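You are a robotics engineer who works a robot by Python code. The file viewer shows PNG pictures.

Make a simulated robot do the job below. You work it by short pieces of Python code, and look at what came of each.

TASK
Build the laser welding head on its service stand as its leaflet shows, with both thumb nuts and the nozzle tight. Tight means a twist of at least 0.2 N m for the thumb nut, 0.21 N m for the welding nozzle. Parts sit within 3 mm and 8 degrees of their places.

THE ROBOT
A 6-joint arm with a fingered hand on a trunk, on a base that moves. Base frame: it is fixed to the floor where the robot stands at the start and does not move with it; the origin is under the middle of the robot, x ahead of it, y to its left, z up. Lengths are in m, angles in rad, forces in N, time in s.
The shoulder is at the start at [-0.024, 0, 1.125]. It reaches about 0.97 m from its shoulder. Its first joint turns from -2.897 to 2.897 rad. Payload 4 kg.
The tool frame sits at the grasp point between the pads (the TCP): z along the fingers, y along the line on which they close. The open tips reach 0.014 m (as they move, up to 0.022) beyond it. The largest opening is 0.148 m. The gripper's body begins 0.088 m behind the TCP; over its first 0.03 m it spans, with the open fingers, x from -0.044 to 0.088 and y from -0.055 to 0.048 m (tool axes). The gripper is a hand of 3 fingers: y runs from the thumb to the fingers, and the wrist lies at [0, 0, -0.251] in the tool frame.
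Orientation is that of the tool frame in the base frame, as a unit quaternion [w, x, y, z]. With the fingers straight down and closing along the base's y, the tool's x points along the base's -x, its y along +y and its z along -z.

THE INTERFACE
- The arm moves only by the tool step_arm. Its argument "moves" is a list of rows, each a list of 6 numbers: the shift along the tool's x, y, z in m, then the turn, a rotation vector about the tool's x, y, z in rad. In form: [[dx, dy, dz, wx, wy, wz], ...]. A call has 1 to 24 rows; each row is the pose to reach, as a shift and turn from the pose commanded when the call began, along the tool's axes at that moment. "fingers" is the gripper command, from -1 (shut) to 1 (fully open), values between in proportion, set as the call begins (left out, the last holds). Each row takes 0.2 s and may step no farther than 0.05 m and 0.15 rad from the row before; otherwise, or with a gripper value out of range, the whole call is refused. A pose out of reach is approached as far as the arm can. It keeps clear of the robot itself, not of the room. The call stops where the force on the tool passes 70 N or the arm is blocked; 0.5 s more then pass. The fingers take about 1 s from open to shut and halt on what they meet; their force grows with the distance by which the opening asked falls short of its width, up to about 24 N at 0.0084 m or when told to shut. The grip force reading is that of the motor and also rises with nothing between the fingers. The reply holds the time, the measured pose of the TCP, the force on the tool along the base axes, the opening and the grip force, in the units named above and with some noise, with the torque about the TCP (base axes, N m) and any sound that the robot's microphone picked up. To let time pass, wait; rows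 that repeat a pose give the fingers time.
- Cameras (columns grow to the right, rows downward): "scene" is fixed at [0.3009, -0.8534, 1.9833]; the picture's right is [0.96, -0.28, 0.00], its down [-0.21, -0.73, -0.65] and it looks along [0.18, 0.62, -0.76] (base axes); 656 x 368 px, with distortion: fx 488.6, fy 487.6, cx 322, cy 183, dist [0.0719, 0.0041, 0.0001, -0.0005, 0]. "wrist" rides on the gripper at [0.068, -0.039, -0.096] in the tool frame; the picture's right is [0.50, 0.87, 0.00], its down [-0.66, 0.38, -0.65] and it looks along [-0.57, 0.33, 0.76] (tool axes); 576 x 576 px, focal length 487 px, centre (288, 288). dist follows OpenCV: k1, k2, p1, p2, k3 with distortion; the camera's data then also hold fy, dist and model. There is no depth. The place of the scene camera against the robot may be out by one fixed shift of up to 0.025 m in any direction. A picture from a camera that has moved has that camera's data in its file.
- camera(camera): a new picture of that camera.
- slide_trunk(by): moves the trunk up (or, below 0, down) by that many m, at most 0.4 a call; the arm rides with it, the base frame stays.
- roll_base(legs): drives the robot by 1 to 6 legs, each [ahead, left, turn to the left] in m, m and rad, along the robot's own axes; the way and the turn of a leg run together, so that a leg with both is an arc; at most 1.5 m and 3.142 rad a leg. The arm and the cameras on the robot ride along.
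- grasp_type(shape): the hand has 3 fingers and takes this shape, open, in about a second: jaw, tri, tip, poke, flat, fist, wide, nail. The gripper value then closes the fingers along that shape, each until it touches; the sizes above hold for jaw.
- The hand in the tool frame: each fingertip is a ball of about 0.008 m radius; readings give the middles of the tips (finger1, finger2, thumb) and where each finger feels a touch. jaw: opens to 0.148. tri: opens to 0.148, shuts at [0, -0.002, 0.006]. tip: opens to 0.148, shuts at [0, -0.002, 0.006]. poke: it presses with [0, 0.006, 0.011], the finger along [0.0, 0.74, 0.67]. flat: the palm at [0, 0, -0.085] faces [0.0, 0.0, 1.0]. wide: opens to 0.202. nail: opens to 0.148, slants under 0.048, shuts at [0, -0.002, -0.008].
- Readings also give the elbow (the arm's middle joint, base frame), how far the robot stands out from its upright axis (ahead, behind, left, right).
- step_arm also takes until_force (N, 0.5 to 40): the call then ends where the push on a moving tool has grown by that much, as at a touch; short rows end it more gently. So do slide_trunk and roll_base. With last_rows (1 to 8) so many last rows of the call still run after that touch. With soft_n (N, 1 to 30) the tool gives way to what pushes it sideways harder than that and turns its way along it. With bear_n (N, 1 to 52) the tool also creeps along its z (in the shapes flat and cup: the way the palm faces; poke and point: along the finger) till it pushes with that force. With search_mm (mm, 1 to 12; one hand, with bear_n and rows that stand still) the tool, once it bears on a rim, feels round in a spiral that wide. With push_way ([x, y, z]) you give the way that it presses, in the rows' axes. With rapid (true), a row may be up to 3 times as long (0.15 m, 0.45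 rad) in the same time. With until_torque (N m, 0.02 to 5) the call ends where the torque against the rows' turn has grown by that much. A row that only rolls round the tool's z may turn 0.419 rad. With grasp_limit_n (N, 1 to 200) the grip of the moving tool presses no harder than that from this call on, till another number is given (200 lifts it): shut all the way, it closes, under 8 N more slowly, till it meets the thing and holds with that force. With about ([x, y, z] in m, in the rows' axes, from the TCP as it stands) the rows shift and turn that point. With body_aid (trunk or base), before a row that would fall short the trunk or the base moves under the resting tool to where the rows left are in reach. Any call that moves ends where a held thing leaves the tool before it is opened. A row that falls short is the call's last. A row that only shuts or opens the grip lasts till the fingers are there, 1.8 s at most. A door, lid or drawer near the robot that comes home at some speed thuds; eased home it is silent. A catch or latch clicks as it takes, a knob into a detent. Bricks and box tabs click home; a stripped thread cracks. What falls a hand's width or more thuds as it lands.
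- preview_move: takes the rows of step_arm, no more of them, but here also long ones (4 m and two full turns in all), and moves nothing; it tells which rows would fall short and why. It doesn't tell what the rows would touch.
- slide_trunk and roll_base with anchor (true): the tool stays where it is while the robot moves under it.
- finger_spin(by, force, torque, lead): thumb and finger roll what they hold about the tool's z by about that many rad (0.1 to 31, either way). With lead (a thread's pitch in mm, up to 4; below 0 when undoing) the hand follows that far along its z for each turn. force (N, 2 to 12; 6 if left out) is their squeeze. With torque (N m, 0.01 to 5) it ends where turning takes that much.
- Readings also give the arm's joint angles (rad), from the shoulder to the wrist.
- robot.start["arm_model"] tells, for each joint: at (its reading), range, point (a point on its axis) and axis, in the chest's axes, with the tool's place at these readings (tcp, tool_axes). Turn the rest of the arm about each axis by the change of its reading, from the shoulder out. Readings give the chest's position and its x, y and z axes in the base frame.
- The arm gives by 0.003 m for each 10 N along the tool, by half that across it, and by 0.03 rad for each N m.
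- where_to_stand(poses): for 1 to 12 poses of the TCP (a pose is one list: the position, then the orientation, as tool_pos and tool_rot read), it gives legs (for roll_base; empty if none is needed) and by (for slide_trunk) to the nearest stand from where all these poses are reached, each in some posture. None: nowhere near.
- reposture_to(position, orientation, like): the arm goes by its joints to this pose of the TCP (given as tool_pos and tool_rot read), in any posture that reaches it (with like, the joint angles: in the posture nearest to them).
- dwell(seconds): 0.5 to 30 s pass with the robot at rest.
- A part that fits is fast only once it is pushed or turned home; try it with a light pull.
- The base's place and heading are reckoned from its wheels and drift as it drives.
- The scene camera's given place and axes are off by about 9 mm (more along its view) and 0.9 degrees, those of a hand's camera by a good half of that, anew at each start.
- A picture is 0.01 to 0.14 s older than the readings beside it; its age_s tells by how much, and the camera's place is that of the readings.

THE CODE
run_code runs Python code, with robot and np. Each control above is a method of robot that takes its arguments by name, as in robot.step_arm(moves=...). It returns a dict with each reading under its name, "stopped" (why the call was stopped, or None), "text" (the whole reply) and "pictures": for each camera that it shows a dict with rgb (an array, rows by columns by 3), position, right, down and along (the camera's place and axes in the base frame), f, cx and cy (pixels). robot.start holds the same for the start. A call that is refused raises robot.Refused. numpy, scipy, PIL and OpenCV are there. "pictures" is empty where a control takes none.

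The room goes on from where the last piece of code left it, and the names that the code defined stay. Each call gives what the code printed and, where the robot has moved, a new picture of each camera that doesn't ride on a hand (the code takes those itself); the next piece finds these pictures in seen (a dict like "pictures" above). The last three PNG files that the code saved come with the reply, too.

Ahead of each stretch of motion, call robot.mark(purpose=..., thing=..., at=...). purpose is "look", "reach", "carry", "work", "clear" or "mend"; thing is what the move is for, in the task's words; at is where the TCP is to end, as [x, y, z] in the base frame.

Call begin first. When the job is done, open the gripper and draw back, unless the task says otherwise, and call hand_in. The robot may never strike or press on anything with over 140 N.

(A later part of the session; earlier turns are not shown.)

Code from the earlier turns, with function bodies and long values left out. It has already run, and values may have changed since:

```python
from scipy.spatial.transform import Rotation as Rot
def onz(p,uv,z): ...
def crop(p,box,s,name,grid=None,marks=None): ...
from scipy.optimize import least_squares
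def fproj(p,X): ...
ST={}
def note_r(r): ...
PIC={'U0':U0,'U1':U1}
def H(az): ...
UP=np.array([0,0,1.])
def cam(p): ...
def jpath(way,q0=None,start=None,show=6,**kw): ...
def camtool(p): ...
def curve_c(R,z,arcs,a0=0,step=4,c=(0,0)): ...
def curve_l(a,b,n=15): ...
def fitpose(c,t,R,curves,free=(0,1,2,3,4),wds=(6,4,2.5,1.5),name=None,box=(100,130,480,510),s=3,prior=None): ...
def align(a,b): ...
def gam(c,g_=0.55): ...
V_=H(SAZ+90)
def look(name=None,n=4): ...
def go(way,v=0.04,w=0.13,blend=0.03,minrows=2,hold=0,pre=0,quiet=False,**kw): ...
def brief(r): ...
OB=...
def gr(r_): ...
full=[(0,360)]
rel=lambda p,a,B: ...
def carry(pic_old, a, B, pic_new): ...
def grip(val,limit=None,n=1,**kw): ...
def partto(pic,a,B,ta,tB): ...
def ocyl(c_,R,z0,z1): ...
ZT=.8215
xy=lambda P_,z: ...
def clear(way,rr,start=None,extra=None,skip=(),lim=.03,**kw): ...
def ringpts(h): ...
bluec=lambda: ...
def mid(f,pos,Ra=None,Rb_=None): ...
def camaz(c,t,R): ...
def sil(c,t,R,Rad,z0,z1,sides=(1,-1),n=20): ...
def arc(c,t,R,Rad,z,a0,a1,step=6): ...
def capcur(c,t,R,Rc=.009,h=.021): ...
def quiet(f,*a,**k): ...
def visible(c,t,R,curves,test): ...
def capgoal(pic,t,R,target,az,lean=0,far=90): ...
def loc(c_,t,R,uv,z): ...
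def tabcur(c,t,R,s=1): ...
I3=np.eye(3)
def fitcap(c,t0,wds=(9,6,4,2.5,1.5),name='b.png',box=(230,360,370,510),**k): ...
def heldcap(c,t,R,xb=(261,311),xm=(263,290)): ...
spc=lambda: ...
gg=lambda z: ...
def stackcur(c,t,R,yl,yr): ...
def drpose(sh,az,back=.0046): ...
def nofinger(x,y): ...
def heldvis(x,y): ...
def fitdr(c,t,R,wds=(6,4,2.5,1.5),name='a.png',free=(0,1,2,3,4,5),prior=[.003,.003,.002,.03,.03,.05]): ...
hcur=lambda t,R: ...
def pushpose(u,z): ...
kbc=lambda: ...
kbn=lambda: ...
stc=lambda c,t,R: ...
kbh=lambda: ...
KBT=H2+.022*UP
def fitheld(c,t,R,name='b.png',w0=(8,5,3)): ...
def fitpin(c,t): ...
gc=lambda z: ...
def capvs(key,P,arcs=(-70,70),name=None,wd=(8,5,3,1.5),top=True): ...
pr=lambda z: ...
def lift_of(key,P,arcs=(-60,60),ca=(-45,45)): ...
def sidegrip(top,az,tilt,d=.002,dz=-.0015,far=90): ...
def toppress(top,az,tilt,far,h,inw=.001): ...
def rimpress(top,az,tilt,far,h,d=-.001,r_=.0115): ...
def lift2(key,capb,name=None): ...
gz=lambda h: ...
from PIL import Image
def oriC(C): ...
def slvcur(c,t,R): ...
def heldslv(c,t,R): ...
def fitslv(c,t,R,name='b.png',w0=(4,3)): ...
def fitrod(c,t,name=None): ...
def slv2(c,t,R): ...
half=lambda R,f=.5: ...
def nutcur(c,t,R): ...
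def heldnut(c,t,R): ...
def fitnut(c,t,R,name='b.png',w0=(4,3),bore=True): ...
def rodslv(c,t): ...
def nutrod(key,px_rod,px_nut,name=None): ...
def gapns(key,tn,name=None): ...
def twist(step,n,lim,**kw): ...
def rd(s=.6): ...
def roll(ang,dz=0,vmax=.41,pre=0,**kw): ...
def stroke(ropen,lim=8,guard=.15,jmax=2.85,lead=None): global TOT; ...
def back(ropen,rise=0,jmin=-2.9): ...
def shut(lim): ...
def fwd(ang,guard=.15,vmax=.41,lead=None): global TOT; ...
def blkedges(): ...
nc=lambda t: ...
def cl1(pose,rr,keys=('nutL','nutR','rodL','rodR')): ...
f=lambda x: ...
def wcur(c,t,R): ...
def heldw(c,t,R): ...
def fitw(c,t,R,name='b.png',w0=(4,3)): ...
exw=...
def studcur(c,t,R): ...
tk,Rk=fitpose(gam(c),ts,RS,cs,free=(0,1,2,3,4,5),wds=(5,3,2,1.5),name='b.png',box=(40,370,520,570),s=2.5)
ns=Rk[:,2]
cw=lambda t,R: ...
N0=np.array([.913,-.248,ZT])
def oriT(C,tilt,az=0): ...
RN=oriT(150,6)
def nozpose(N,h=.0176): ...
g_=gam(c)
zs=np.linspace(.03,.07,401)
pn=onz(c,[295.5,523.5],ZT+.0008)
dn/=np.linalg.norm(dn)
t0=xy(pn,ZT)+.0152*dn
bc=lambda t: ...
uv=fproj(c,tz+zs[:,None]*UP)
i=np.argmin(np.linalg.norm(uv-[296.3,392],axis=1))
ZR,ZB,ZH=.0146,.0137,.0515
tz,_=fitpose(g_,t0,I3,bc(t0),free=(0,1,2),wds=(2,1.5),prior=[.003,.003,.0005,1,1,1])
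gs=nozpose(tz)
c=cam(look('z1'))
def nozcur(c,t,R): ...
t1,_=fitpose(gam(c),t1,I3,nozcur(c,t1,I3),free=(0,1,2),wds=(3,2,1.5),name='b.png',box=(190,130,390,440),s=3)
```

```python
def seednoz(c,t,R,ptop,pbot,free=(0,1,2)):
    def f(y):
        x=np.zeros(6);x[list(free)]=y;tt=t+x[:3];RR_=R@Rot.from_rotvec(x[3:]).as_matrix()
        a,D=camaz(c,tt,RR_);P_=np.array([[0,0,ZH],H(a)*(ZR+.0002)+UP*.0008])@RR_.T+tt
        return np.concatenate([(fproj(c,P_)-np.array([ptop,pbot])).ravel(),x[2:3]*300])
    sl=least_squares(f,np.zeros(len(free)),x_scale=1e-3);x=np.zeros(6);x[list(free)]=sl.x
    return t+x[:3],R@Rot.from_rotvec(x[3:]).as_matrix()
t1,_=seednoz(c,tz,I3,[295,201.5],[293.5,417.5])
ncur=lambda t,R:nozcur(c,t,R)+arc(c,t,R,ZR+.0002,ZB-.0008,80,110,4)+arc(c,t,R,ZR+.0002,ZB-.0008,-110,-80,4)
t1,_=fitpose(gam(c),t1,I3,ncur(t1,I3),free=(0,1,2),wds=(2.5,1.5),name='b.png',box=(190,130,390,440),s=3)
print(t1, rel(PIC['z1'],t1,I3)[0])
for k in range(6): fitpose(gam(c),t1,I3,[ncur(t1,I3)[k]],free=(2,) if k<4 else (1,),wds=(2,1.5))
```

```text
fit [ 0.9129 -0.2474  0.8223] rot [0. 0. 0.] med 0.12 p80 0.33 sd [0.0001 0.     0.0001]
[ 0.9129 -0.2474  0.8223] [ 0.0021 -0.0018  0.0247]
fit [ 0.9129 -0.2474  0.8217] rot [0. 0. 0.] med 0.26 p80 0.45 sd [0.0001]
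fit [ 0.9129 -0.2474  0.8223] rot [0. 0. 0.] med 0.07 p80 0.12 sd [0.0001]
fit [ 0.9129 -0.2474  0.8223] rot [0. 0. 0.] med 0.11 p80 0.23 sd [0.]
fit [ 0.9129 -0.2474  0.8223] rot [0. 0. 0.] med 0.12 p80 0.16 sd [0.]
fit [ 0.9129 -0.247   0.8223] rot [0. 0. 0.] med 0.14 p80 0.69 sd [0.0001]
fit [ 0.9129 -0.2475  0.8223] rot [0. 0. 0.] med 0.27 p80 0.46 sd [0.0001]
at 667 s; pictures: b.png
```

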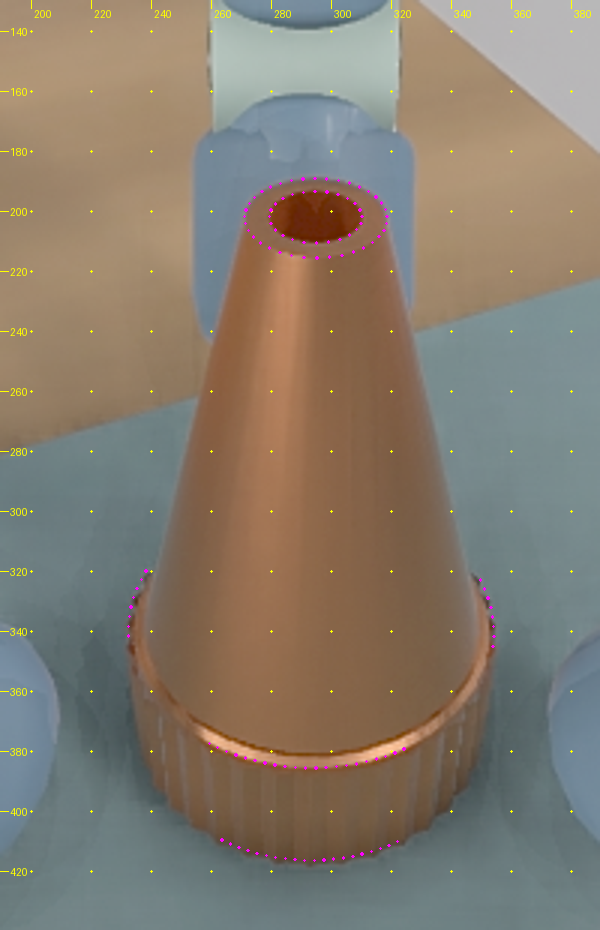

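```python
ZB,ZH=.0143,.0521;t1=t1-.0006*UP
gs=nozpose(t1,.0172)
r=go([gs],v=.004,until_force=2.5)
r=grip(-1,limit=9)
if r['finger_force']<6: r=grip(-1,limit=9)
c=cam(look('z2'))
crop(PIC['z2'],(190,100,390,440),3,'a.png',grid=20,marks=fproj(c,np.vstack([k[0] for k in nozcur(c,t1,I3)])+t1))
```

```text
t: 668.1 | tool_pos: [0.9126, -0.2479, 0.8401] | force: [0.4, -0.5, -0.6] | moment: [0.03, -0.01, 0.01] | finger_gap: 0.0444 | finger_force: 0.1 | fingertips: [[0.0253, 0.0151, 0.0062], [-0.0254, 0.0152, 0.006], [0.0008, -0.0302, 0.0057]] | joint angles: [0.014, 1.262, 0.0, 0.475, 0.007, 1.162, -1.07]
  err mm [ 0.8 -0.7  0.3] deg [ 0.04 -0.22  0.18]
t: 669.8 | tool_pos: [0.9126, -0.248, 0.8399] | force: [-0.3, 0.6, 0.5] | mean force: [0.04, 0.02, 0.15] | moment: [0.03, 0.01, 0.0] | finger_gap: 0.0269 | finger_force: 6.7 | fingertips: [[0.0188, 0.0108, 0.0051], [-0.0162, 0.0102, 0.0057], [0.0002, -0.0199, 0.0054]] | touch: [[0.014, 0.0079, 0.0059], [-0.0113, 0.0071, 0.0041], [0.0003, -0.0153, 0.0061]] | joint angles: [0.014, 1.262, 0.0, 0.475, 0.007, 1.162, -1.07]
at 670 s; pictures: scene, a.png
```

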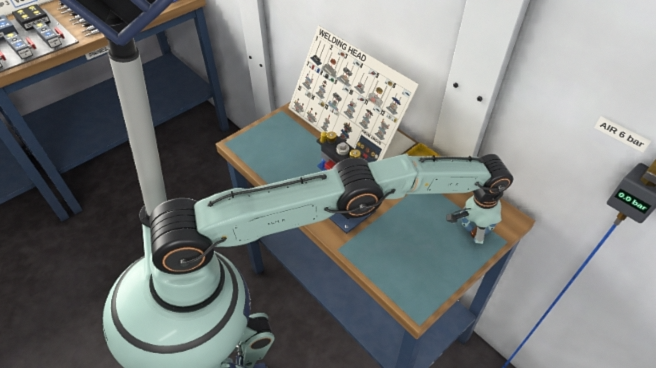

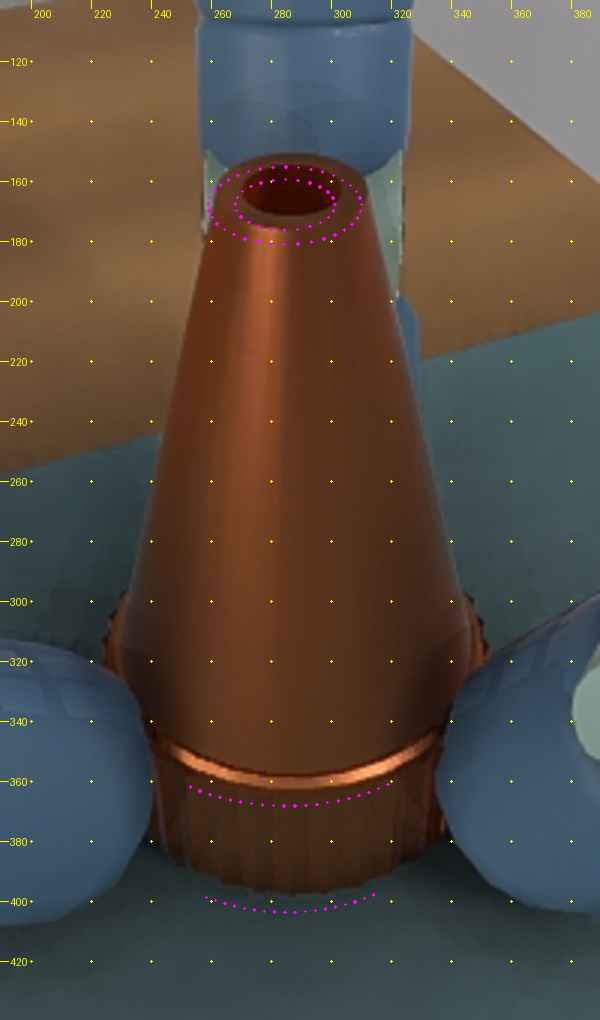

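```python
def fitnoz(c,t,R,name='b.png',wds=(3,2,1.5),box=(190,100,390,440)):
    cu=nozcur(c,t,R)+visible(c,t,R,arc(c,t,R,ZR+.0002,ZB-.0008,80,110,3),lambda x,y:y<318)+visible(c,t,R,arc(c,t,R,ZR+.0002,ZB-.0008,-110,-80,3),lambda x,y:y<318)
    cu=[k for k in cu if len(k[0])]
    return fitpose(gam(c),t,R,cu,free=(0,1,2,3,4),wds=wds,name=name,box=box,s=3,prior=[.003,.003,.001,.05,.05,.05])
th,Rh=seednoz(c,t1,I3,[287,163],[287.5,397.5])
th,Rh=fitnoz(c,th,Rh,name='a.png')
print(rel(PIC['z2'],th,Rh)[0],np.degrees(Rh[:2,2]))
robot.mark(purpose='carry',thing='welding nozzle',at=(KBT+.034*UP).tolist())
OB.pop('noz',None)
p0,R0=ST['cmd']
r=go([(p0+.015*UP,R0)],v=.008)
c=cam(look('z3'))
t2,R2=carry(PIC['z2'],th,Rh,PIC['z3'])
crop(PIC['z3'],(190,100,390,440),3,'c.png',grid=20)
t2,R2=fitnoz(c,t2,R2,wds=(6,4,2.5,1.5))
print(rel(PIC['z3'],t2,R2)[0],np.degrees(R2[:2,2]))
```

```text
fit [ 0.9143 -0.248   0.8221] rot [-0.32 -0.45  0.  ] med 0.08 p80 0.21 sd [0.0001 0.0001 0.0001 0.0015 0.0034]
[ 0.0019 -0.0002  0.0171] [-0.4512  0.3151]
t: 670.7 | tool_pos: [0.9111, -0.2461, 0.8549] | force: [-0.4, -1.0, -0.7] | moment: [0.0, 0.01, 0.01] | finger_gap: 0.027 | finger_force: 9.4 | fingertips: [[0.02, 0.01, 0.0056], [-0.0162, 0.0088, 0.0043], [-0.0002, -0.0201, 0.0054]] | touch: [[0.0139, 0.0081, 0.0056], [-0.0121, 0.0063, 0.0051], [0.0, -0.0148, 0.0057]] | joint angles: [0.014, 1.227, 0.0, 0.504, 0.007, 1.168, -1.07]
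  err mm [-2.3  1.5 -0.4] deg [-0.01  0.04  0.03]
fit [ 0.915  -0.2477  0.8359] rot [ 0.93 -2.18  0.  ] med 0.08 p80 0.23 sd [0.0001 0.0001 0.0002 0.0022 0.005 ]
[0.0001 0.0006 0.0178] [-2.5832 -0.6072]
at 671 s; pictures: scene, a.png, c.png, b.png
```

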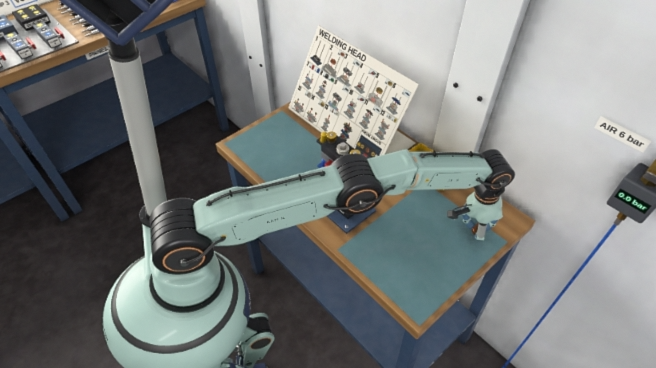

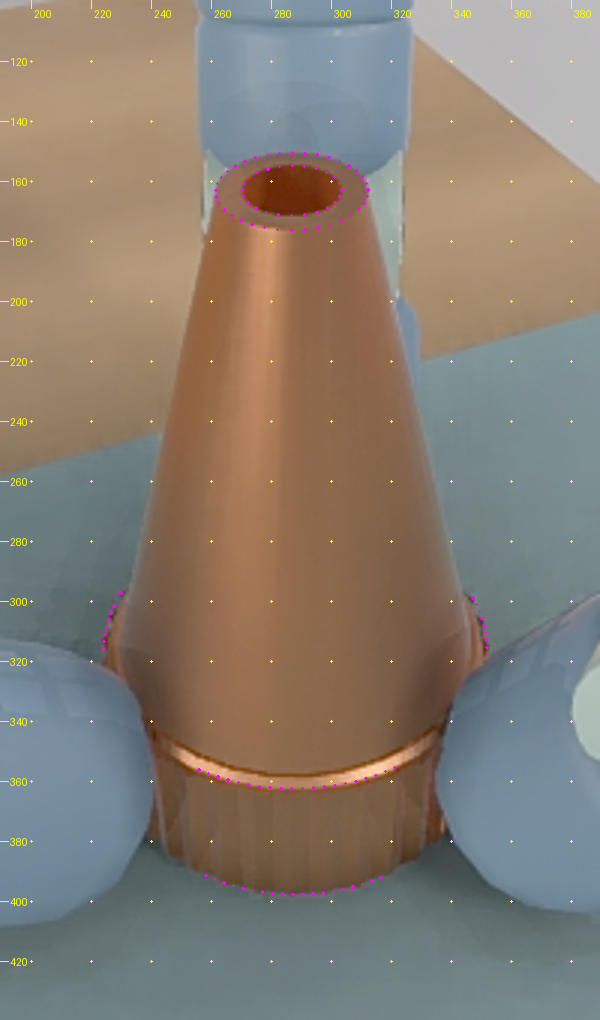

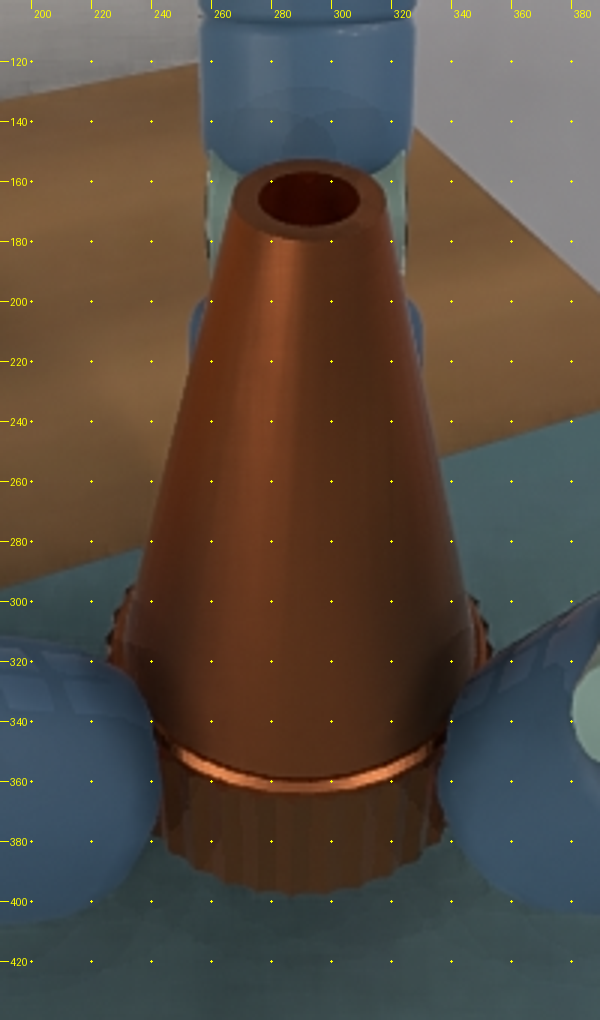

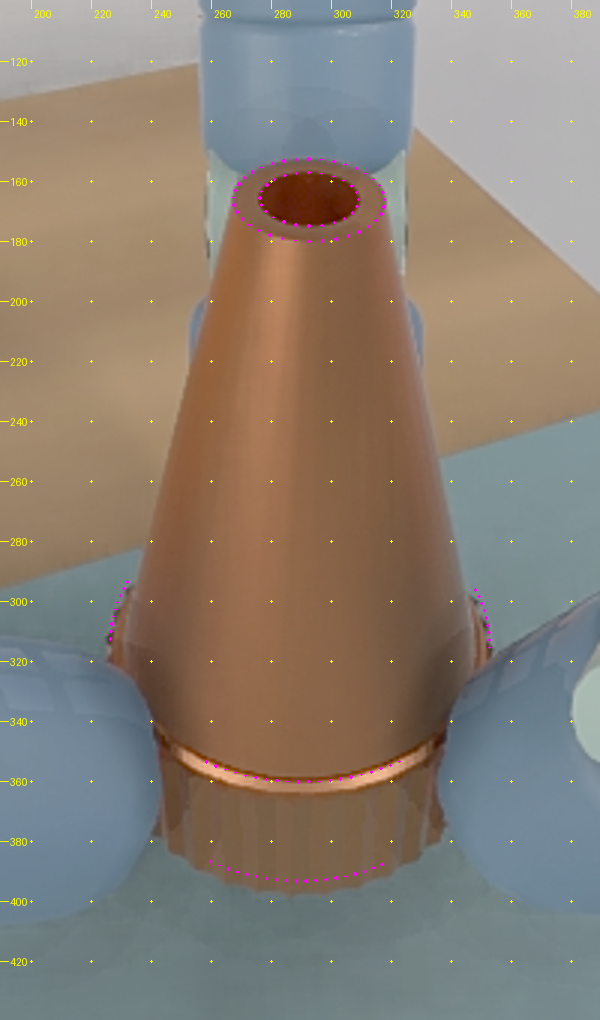

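```python
t2,R2=carry(PIC['z2'],th,Rh,PIC['z3'])
t2,R2=seednoz(c,t2,R2,[292.3,166],[289,397.5],free=(0,1,3,4))
t2,R2=fitnoz(c,t2,R2,wds=(2,1.5))
print(rel(PIC['z3'],t2,R2)[0],np.degrees(R2[:2,2]))
def nozgoal(pic,t,R,target,C,n=UP):
    t_,R_=rel(pic,t,R);B0=oriC(C);B=align(B0@R_[:,2],n)@B0;return target-B@t_,B
STT=KBT+.0235*UP
hv=nozgoal(PIC['z3'],t2,R2,STT+.05*UP,177.5,ns)
gl=nozgoal(PIC['z3'],t2,R2,KBT+.0155*UP,177.5,ns)
p0,R0=ST['cmd']
way=[(p0+[-.005,0,.04],R0),mid(.6,[.72,-.135,1.10],R0,hv[1]),mid(.9,[.62,-.06,1.143],R0,hv[1]),hv]
jpath(way);clear(way,.0205,extra=exw+[0,0,.002],lim=.06);clear([gl],.0205,start=hv);clear([],.0245,start=gl)
for C in range(170,186,2): print(C,f(cl1(nozgoal(PIC['z3'],t2,R2,KBT+.0155*UP,C,ns),.0245)))
```

```text
fit [ 0.9132 -0.2477  0.8364] rot [0.29 0.11 0.  ] med 0.08 p80 0.18 sd [0.0001 0.0001 0.0001 0.0013 0.0033]
[ 0.0016 -0.0003  0.0171] [-1.8047 -0.614 ]
rows 15 bad 0 min|j5| 1.03 max step [0.07 0.14 0.   0.2  0.01 0.06 0.03] end [-0.49  0.08  0.    1.75 -0.07  1.12 -1.02]
clear {'rodL': (50, 'part', 15.0), 'rodR': (37, 'part', 12.5), 'kbS': (57, 'part', 11.75), 'studS': (47, 'part', 13.75), 'wcapS': (50, 'part', 11.75), 'slR': (51, 'part', 12.25), 'nutR': (38, 'part', 12.25), 'nutL': (49, 'part', 15.0), 'wS': (58, 'part', 13.25)}
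clear {'rodL': (12, 'f10', 2.0), 'rodR': (11, 'th0', 2.0), 'kbS': (18, 'th0', 2.0), 'studS': (4, 'f10', 2.0), 'slL': (15, 'f10', 2.0), 'slR': (13, 'th0', 2.0), 'nutR': (4, 'th0', 2.0), 'nutL': (5, 'f10', 2.0), 'wS': (6, 'f10', 2.0)}
clear {'rodL': (11, 'f10', 0.0), 'rodR': (9, 'th0', 0.0), 'kbS': (18, 'th0', 0.0), 'studS': (8, 'f10', 0.0), 'slL': (13, 'f10', 0.0), 'slR': (11, 'th0', 0.0), 'nutR': (1, 'th0', 0.0), 'nutL': (3, 'f10', 0.0), 'wS': (8, 'f10', 0.0)}
170 (0.4, 'nutL', 'f10')
172 (1.0, 'nutL', 'f10')
174 (1.7, 'nutL', 'f10')
176 (1.5, 'nutR', 'th0')
178 (1.0, 'nutR', 'th0')
180 (0.4, 'nutR', 'th0')
182 (-0.1, 'nutR', 'th0')
184 (-0.5, 'nutR', 'th0')
at 671 s; pictures: b.png
```

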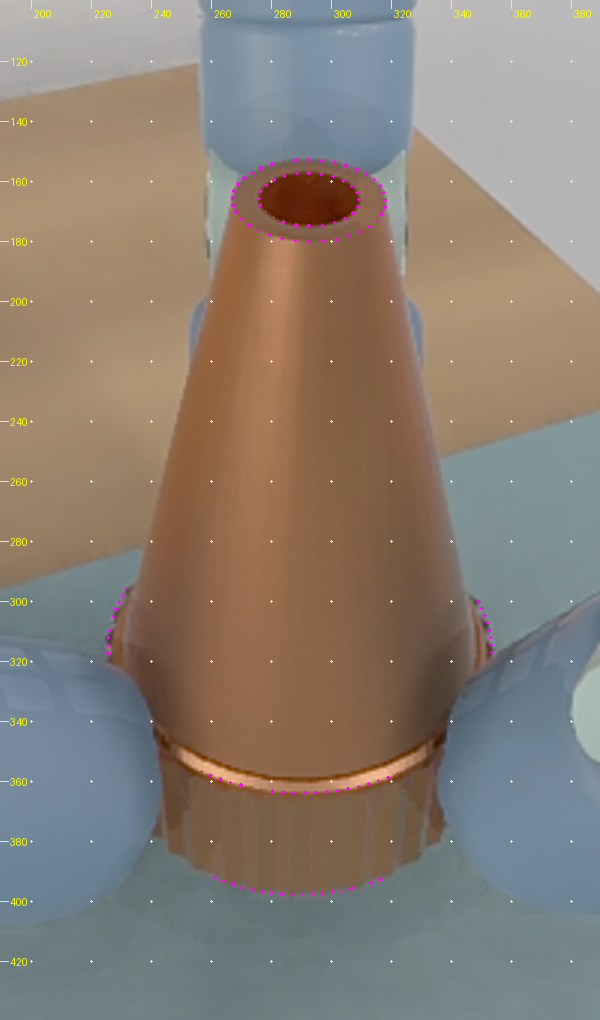

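```python
hv=nozgoal(PIC['z3'],t2,R2,STT+.05*UP,175,ns);way[-1]=hv
go(way,v=.033)
c=cam(look('z4'))
t3,R3=carry(PIC['z3'],t2,R2,PIC['z4'])
t3,R3=fitnoz(c,t3,R3,name='c.png',wds=(3,2,1.5))
print(rel(PIC['z4'],t3,R3)[0],np.degrees(R3[:2,2]))
def topcur(c,t,R): return [curve_c(.007,.024,full,step=8)]+[curve_l([-.0277,.05,-.0003],[-.0277,-.05,-.0003],40),curve_l([-.025,.0558,0],[-.014,.0558,0],10),curve_l([-.025,-.0558,0],[-.014,-.0558,0],10)]+visible(c,t,R,[curve_c(.016,.0116,full,step=5)],lambda x,y:y>412)
ts,_=fitpose(gam(c),tk,Rk,topcur(c,tk,Rk),free=(0,1),wds=(6,4,2,1.5))
tk3,Rk3=fitpose(gam(c),ts,Rk,topcur(c,ts,Rk),free=(0,1,2,5),wds=(3,2,1.5),name='b.png',box=(40,370,520,576),s=2.5)
print('stud top',tk3+Rk3@[0,0,.024],'nozzle',t3)
Image.fromarray(PIC['z4']['rgb']).save('a.png')
```

```text
t: 674.7 | tool_pos: [0.5875, -0.0358, 1.1437] | force: [-0.1, 0.6, -0.7] | moment: [0.03, -0.03, -0.01] | finger_gap: 0.0266 | finger_force: 9.2 | fingertips: [[0.02, 0.01, 0.0056], [-0.0162, 0.0088, 0.0043], [-0.0005, -0.0191, 0.0053]] | touch: [[0.0145, 0.008, 0.0044], [-0.0119, 0.0062, 0.0047], [-0.0001, -0.015, 0.0059]] | joint angles: [-0.49, 0.082, 0.0, 1.745, -0.075, 1.129, -0.969]
  err mm [-1.  -0.4  0.7] deg [-0.39  0.21 -0.1 ]
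fit [ 0.5865 -0.0362  1.1249] rot [-0.63 -0.22  0.  ] med 0.09 p80 0.24 sd [0.0001 0.0001 0.0001 0.0015 0.0036]
[ 0.0013 -0.0002  0.0171] [0.2346 0.3231]
fit [ 0.5869 -0.0353  1.0516] rot [0. 0. 0.] med 0.2 p80 0.41 sd [0. 0.]
fit [ 0.5872 -0.0351  1.051 ] rot [0.  0.  0.4] med 0.1 p80 0.24 sd [0.0001 0.     0.0001 0.0032]
stud top [ 0.5874 -0.0354  1.075 ] nozzle [ 0.5865 -0.0362  1.1249]
at 675 s; pictures: scene, c.png, b.png, a.png
```

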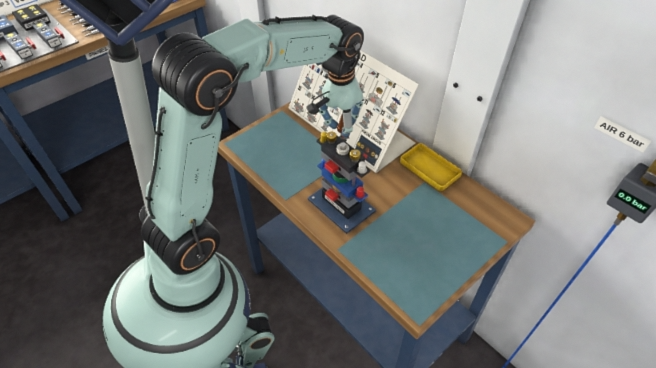

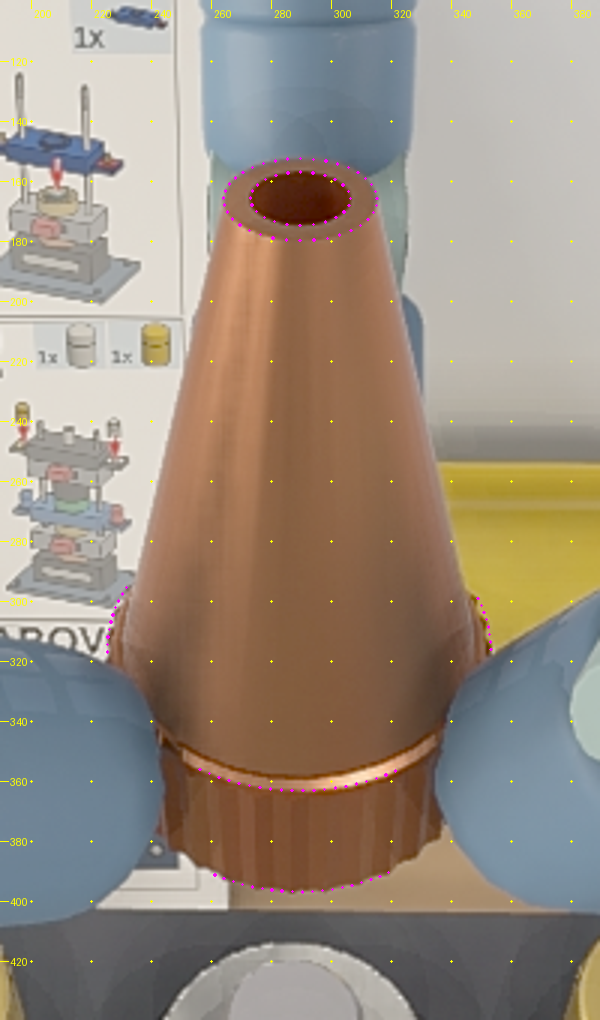

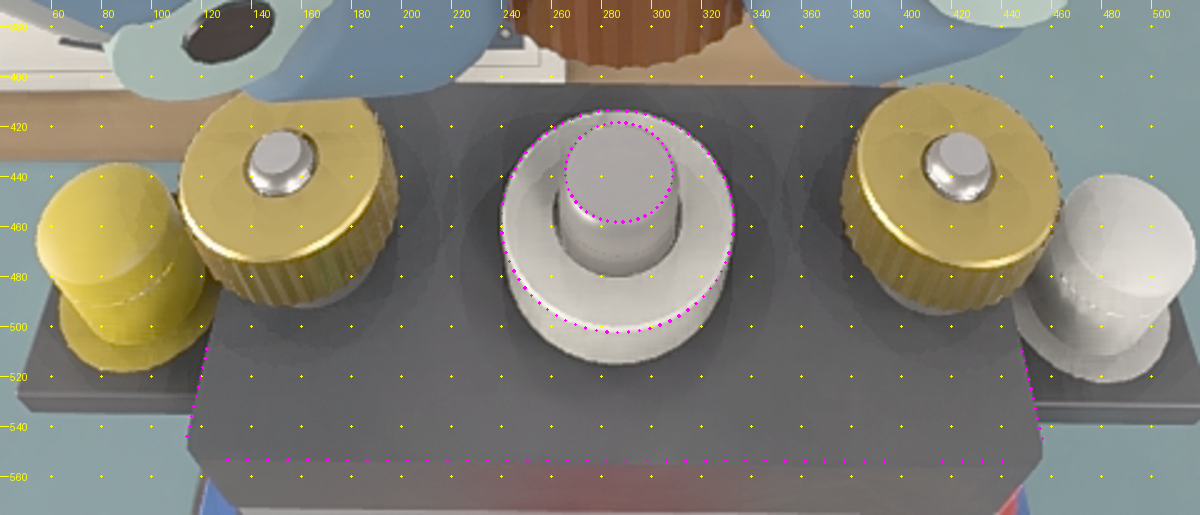

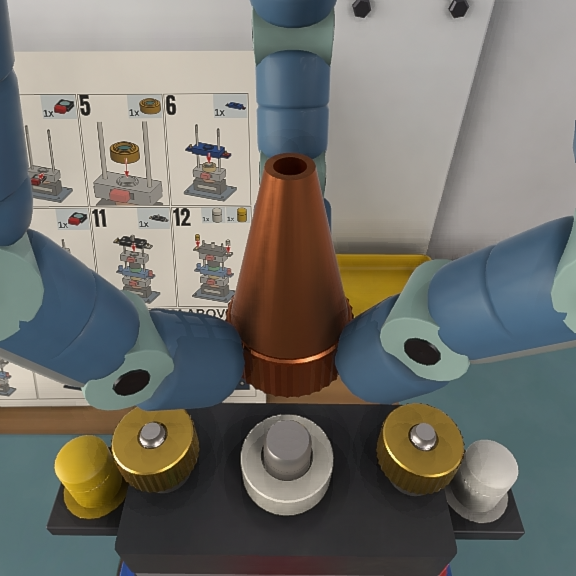

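```python
stp=tk3+Rk3@[0,0,.024]
a=partto(PIC['z4'],t3,align(UP,R3[:,2]),stp+.003*ns,align(UP,ns))
go([a],v=.025)
c=cam(look('z5'))
t4,R4=carry(PIC['z4'],t3,R3,PIC['z5'])
t4,R4=fitnoz(c,t4,R4,name='c.png',wds=(2.5,1.5))
cs=[curve_l([-.0277,.05,-.0003],[-.0277,-.05,-.0003],40),curve_l([-.025,.0558,0],[-.017,.0558,0],10),curve_l([-.025,-.0558,0],[-.017,-.0558,0],10)]+arc(c,tk3,Rk3,.016,.0004,-60,60,6)
tk4,Rk4=fitpose(gam(c),tk3,Rk3,cs,free=(0,1,2),wds=(6,4,2,1.5),name='b.png',box=(60,300,520,560),s=2.5)
print('nozzle-stud',(t4-tk4-Rk4@[0,0,.024])*1000,np.degrees(R4[:2,2]))
```

```text
t: 675.5 | tool_pos: [0.5885, -0.0336, 1.0949] | force: [-0.4, -0.4, -0.5] | moment: [0.0, 0.0, -0.08] | finger_gap: 0.0266 | finger_force: 9.0 | fingertips: [[0.0179, 0.0105, 0.0047], [-0.0162, 0.0088, 0.0043], [-0.0005, -0.0191, 0.0053]] | touch: [[0.0138, 0.0076, 0.005], [-0.0115, 0.0057, 0.0057], [0.0, -0.015, 0.0057]] | joint angles: [-0.476, 0.127, 0.0, 1.829, -0.054, 1.0, -0.986]
  err mm [ 0.8  2.  -0.5] deg [0.05 0.25 0.07]
fit [ 0.5886 -0.034   1.0775] rot [-0.05  0.02  0.  ] med 0.09 p80 0.28 sd [0.0001 0.0001 0.0001 0.0022 0.0039]
fit [ 0.5881 -0.0347  1.0515] rot [0. 0. 0.] med 0.1 p80 0.28 sd [0.0001 0.     0.0001]
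nozzle-stud [0.3217 0.8538 2.0191] [ 0.7358 -0.5503]
at 676 s; pictures: scene, c.png, b.png
```

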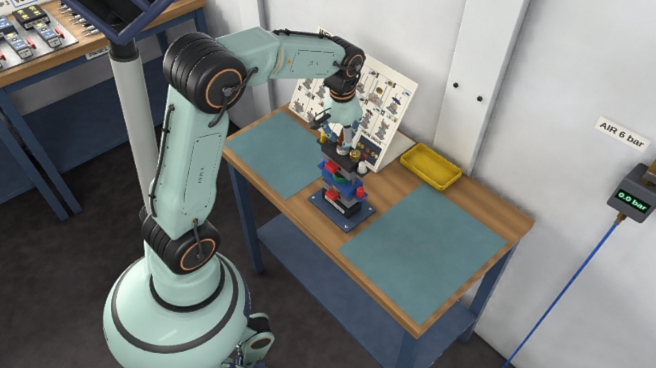

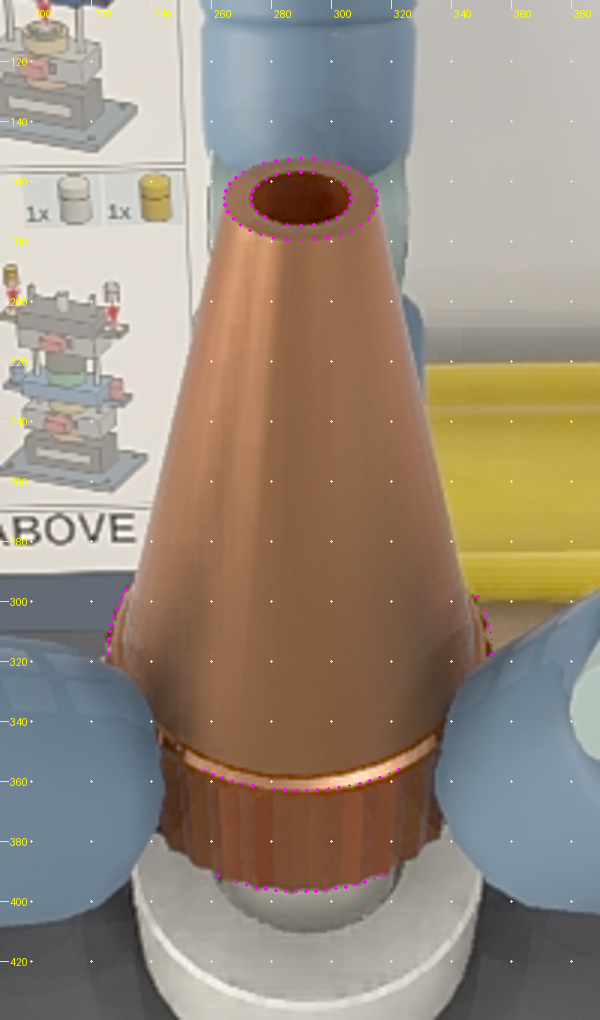

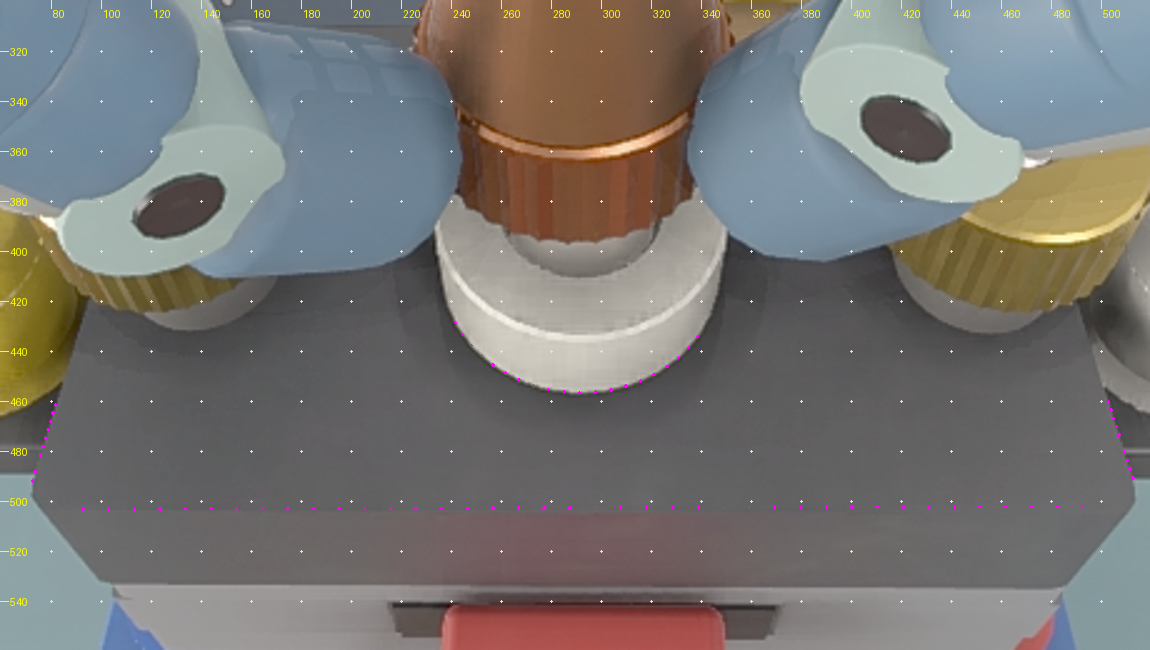

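```python
p0,R0=ST['cmd'];d=np.array([-.0003,-.0008,0])
r=go([(p0+d-.0007*ns,R0),(p0+d-.0155*ns,R0)],v=.003,blend=.001,until_force=2.5)
c=cam(look('z6'))
t5,R5=carry(PIC['z5'],t4,R4,PIC['z6'])
t5,R5=fitnoz(c,t5,R5,name='c.png',wds=(4,2.5,1.5))
def blkfit(c,t,R,name='b.png'):
    cs=[curve_l([-.0277,.05,-.0003],[-.0277,-.05,-.0003],40),curve_l([-.025,.0558,0],[-.019,.0558,0],8),curve_l([-.025,-.0558,0],[-.019,-.0558,0],8)]+arc(c,t,R,.016,.0004,-45,45,5)
    return fitpose(gam(c),t,R,cs,free=(0,1,2),wds=(6,4,2,1.5),name=name,box=(40,300,540,560),s=2.3)
tk5,Rk5=blkfit(c,tk4,Rk4)
print('nozzle over block',(Rk5.T@(t5-tk5))*1000,np.degrees(R5[:2,2]),rel(PIC['z6'],t5,R5)[0])
```

```text
t: 677.4 | tool_pos: [0.5885, -0.0353, 1.0854] | force: [-0.2, 0.3, -0.6] | moment: [-0.03, -0.01, 0.0] | finger_gap: 0.0252 | finger_force: 8.7 | fingertips: [[0.017, 0.0099, 0.005], [-0.0152, 0.0076, 0.0052], [0.0001, -0.0187, 0.0054]] | touch: [[0.0122, 0.0078, 0.0051], [-0.0119, 0.0063, 0.0055], [-0.0003, -0.0148, 0.0051]] | joint angles: [-0.473, 0.138, 0.0, 1.847, -0.056, 0.972, -0.986] | stopped in row 7: the force on the tool changed by as much as was asked; the commanded pose now lies on the row's line, as far along as the tool got
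  err mm [-0.3  0.4  5.2] deg [ 0.06 -0.02 -0.03]
fit [ 0.5881 -0.0339  1.0667] rot [-0.51 -0.07  0.  ] med 0.08 p80 0.29 sd [0.0001 0.0001 0.0001 0.0029 0.0039]
fit [ 0.5873 -0.0336  1.0512] rot [0. 0. 0.] med 0.13 p80 0.46 sd [0.0001 0.     0.0001]
nozzle over block [ 0.5495 -0.4186 15.5904] [ 0.4394 -0.1702] [ 0.001  -0.0005  0.0174]
at 677 s; pictures: scene, c.png, b.png
```

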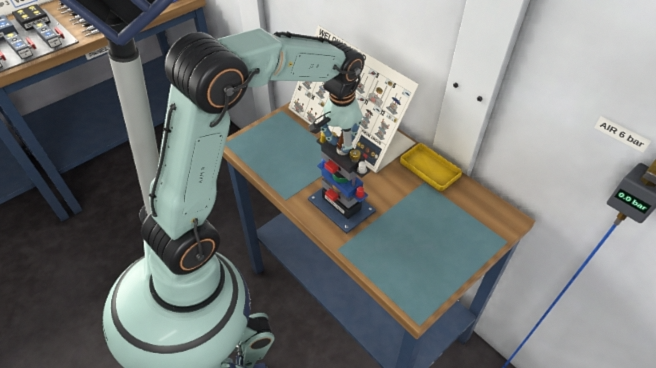

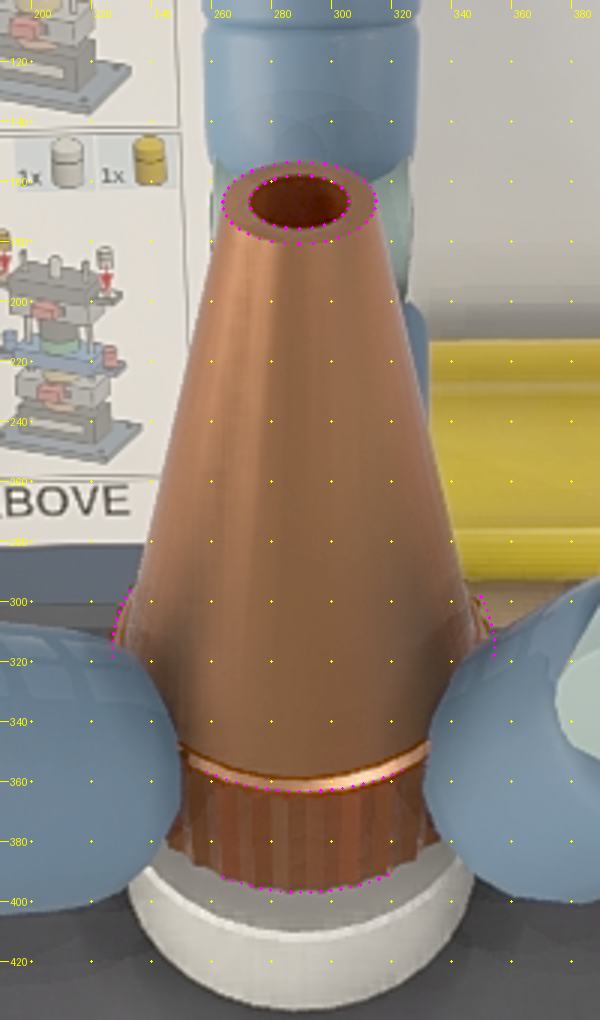

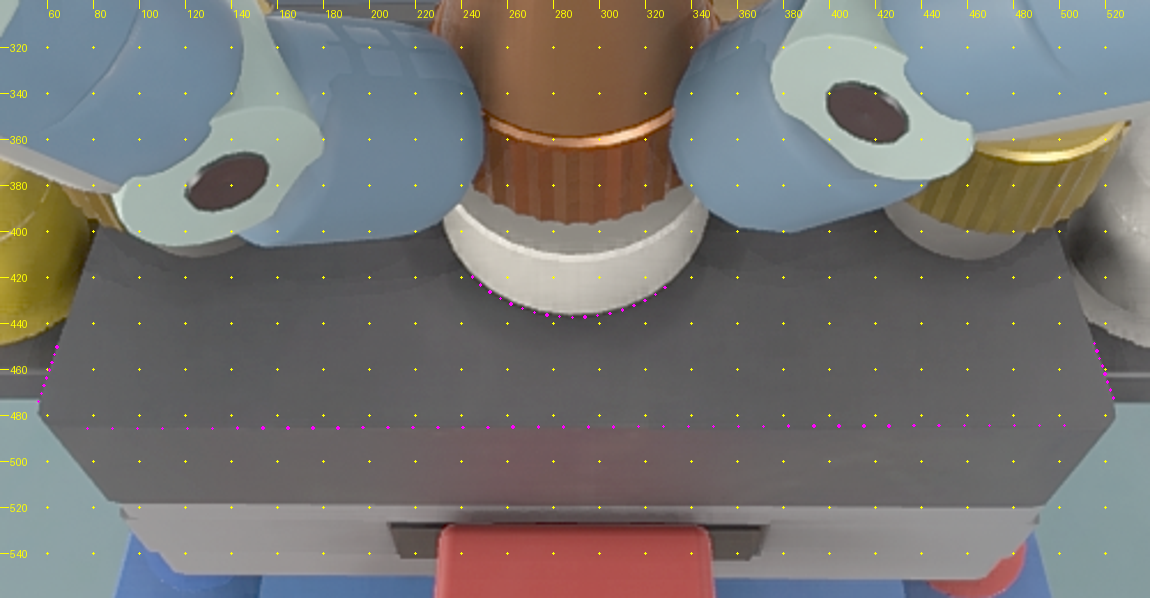

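```python
OB['nutR']=ocyl(KBT-.044*V_,.0134,1.0617,1.0757);OB['nutL']=ocyl(KBT+.044*V_,.0134,1.0628,1.0768)
for h in(.025,.027,.029,.031):
    print(h,[min(f(cl1((KBT+(.0115+h)*UP,oriC(C)),rr)) for C in range(0,360,5)) for rr in(.0175,.022,.0235)])
Cs=range(0,360,15)
for C in (0,90,180,270): clear([],.0235,start=(KBT+.04*UP,oriC(C)),lim=.08,skip=('nutL','nutR','rodL','rodR','slL','slR','wS','studS','kbS','kbT','h2','h2C'))
```

```text
0.025 [(4.9, 'nutL', 'f10'), (1.9, 'nutL', 'f10'), (0.6, 'nutL', 'f10')]
0.027 [(6.4, 'nutL', 'f10'), (3.1, 'nutL', 'f10'), (2.0, 'nutL', 'f10')]
0.029 [(7.8, 'nutL', 'f10'), (4.4, 'nutL', 'f10'), (3.5, 'nutL', 'f10')]
0.031 [(9.0, 'nutL', 'f10'), (6.0, 'nutL', 'f10'), (5.1, 'nutL', 'f10')]
clear {'spS': (76, 'f10', 0.0), 'spC': (72, 'f10', 0.0), 'dr2S': (51, 'f20', 0.0), 'ycapS': (40, 'th0', 0.0), 'wcapS': (42, 'f10', 0.0)}
clear {'spS': (76, 'f10', 0.0), 'spC': (72, 'f10', 0.0), 'dr2S': (51, 'th0', 0.0), 'ycapS': (48, 'f10', 0.0), 'wcapS': (38, 'f20', 0.0)}
clear {'spS': (76, 'f10', 0.0), 'spC': (72, 'f10', 0.0), 'dr2S': (52, 'f10', 0.0), 'ycapS': (42, 'f10', 0.0), 'wcapS': (40, 'th0', 0.0)}
clear {'spS': (76, 'f10', 0.0), 'spC': (72, 'f10', 0.0), 'dr2S': (51, 'f10', 0.0), 'ycapS': (38, 'f20', 0.0), 'wcapS': (48, 'f10', 0.0)}
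at 677 s; pictures: none, as the robot has not moved
```

```python
robot.mark(purpose='work',thing='welding nozzle',at=(KBT+.0395*UP).tolist())
r=grip(gr(.0245),limit=200)
Bn=align(-UP,-ns)@oriC(178)
a=(t5+.0275*ns,Bn)
go([a],v=.006,w=.04)
r=roll(-2.9-ST['r']['joint angles'][6],0,until_torque=.15,fingers=gr(.0225))
c=cam(look('z7'))
t6,R6=t5,R5
crop(PIC['z7'],(190,100,390,460),2.6,'a.png',grid=20,marks=fproj(c,np.vstack([k[0] for k in nozcur(c,t6,R6)])@R6.T+t6))
```

```text
t: 678.6 | tool_pos: [0.5885, -0.0353, 1.0854] | force: [0.0, 0.3, -0.5] | mean force: [-0.07, 0.05, -0.14] | moment: [0.01, 0.03, 0.02] | finger_gap: 0.0325 | finger_force: 0.0 | fingertips: [[0.0203, 0.0116, 0.0058], [-0.0198, 0.0121, 0.0051], [-0.0002, -0.0235, 0.006]] | joint angles: [-0.473, 0.138, 0.0, 1.847, -0.056, 0.97, -0.986]
t: 679.8 | tool_pos: [0.5888, -0.035, 1.0942] | force: [-0.5, -0.4, -0.2] | moment: [0.02, -0.02, 0.0] | finger_gap: 0.0352 | finger_force: 0.1 | fingertips: [[0.0209, 0.0115, 0.0055], [-0.021, 0.0127, 0.0048], [-0.0006, -0.0245, 0.0051]] | joint angles: [-0.478, 0.166, 0.0, 1.775, -0.059, 1.08, -1.038]
  err mm [-0.6 -0.9 -0.3] deg [-0.12 -0.3   0.16]
t: 681.5 | tool_pos: [0.589, -0.0349, 1.0939] | force: [-0.4, -0.5, 0.6] | moment: [-0.01, 0.01, 0.01] | finger_gap: 0.0281 | finger_force: 0.0 | fingertips: [[0.0199, 0.012, 0.0058], [-0.0205, 0.0111, 0.0057], [0.0, -0.0232, 0.0058]] | joint angles: [-0.475, 0.166, 0.0, 1.773, -0.056, 1.08, -2.911]
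at 681 s; pictures: scene, a.png
```

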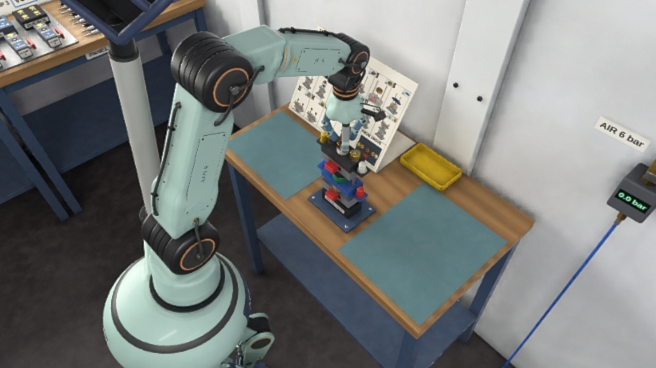

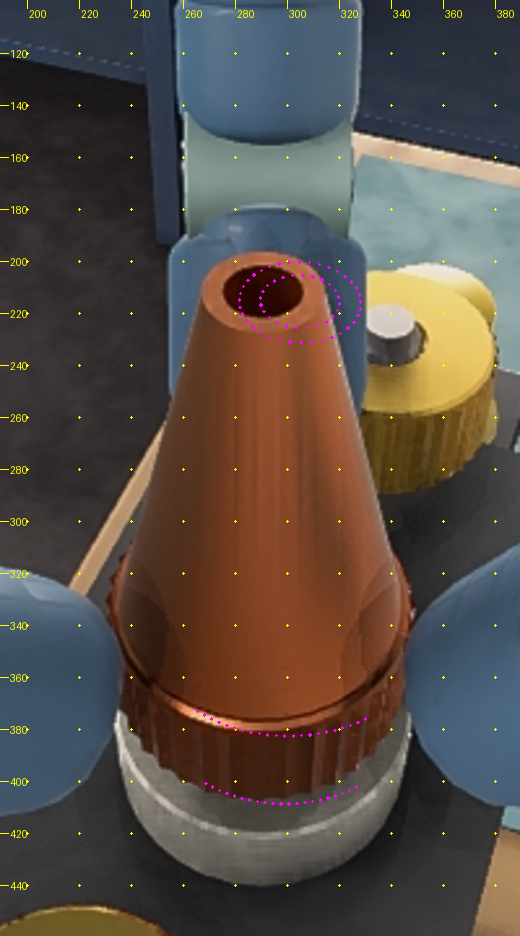

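```python
def meas(key,ptop,pbot,name='b.png'):
    c_=cam(PIC[key]);p_,Q=camtool(PIC[key]);t=p_+Q@[0,0,.0275];R=align(UP,ns)
    t,R=seednoz(c_,t,R,ptop,pbot,free=(0,1,2,4) if False else (0,1,2))
    cu=nozcur(c_,t,R)+arc(c_,t,R,ZR+.0002,ZB-.0008,95,115,3)+arc(c_,t,R,ZR+.0002,ZB-.0008,-115,-95,3)
    (t,R),s=quiet(fitpose,gam(c_),t,R,cu,free=(0,1,2,3,4),wds=(2.5,1.5),name=name,box=(190,160,390,460),s=3,prior=[.003,.003,.002,.05,.05,.05])
    (tw_,_),s2=quiet(fitpose,gam(c_),t-.015*ns,R,arc(c_,t,R,.016,.0004,-50,50,4),free=(2,),wds=(10,6,3,1.5))
    print(key,'in tool',(Q.T@(t-p_)*1000).round(1),'axis in tool deg',np.degrees(Q.T@R[:,2])[:2].round(2),'tilt',np.degrees(R[:2,2]).round(2),'over ring bottom mm',round((t-tw_)[2]*1000,2),s.split('med')[1][:14],s2.split('med')[1][:14])
    return t,R
t6,R6=meas('z7',[291,211.5],[290,406.5])
```

```text
z7 in tool [-1.5  1.5 27.5] axis in tool deg [-0.3  -0.16] tilt [ 0.13 -0.22] over ring bottom mm 16.85  0.15 p80 0.28  0.48 p80 0.8
at 681 s; pictures: b.png
```

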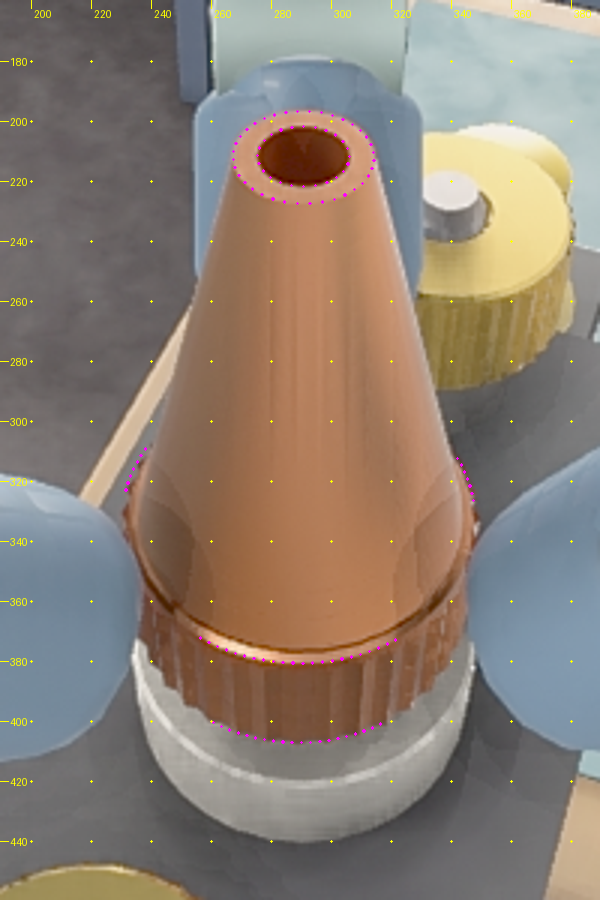

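```python
r=robot.step_arm(moves=[[-.0007,.0007,0,0,0,0],[-.0014,.0013,0,0,0,0]]);note_r(r)
r=shut(8);brief(r)
look('z8')
TOT=0
r=fwd(2.85-ST['r']['joint angles'][6],guard=.15,lead=.002/(2*np.pi))
look('z9')
crop(PIC['z8'],(190,160,390,460),3,'a.png',grid=20);crop(PIC['z9'],(190,160,390,460),3,'b.png',grid=20)
```

```text
t: 682.9 | tool_pos: [0.5866, -0.034, 1.0936] | force: [0.5, 0.0, 0.3] | mean force: [0.11, 0.09, 0.46] | moment: [-0.01, 0.03, -0.02] | finger_gap: 0.0197 | finger_force: 5.5 | fingertips: [[0.016, 0.009, 0.0054], [-0.0154, 0.0079, 0.006], [-0.0001, -0.0184, 0.0058]] | touch: [[0.013, 0.006, 0.0095], [-0.0098, 0.0058, 0.0083], [0.0005, -0.0138, 0.0068]] | joint angles: [-0.48, 0.164, 0.0, 1.777, -0.056, 1.08, -2.902]
t: 686.5 | tool_pos: [0.588, -0.0348, 1.0928] | force: [1.6, -1.2, 4.0] | moment: [0.02, -0.04, 0.03] | finger_gap: 0.0194 | finger_force: 8.0 | fingertips: [[0.0155, 0.0085, 0.0066], [-0.0144, 0.008, 0.0062], [0.0002, -0.0172, 0.006]] | touch: [[0.011, 0.0053, 0.008], [-0.0098, 0.0054, 0.0072], [-0.0006, -0.0118, 0.0068]] | joint angles: [-0.476, 0.166, 0.0, 1.778, -0.054, 1.077, 2.854]
TOT 5.756
at 686 s; pictures: scene, a.png, b.png
```

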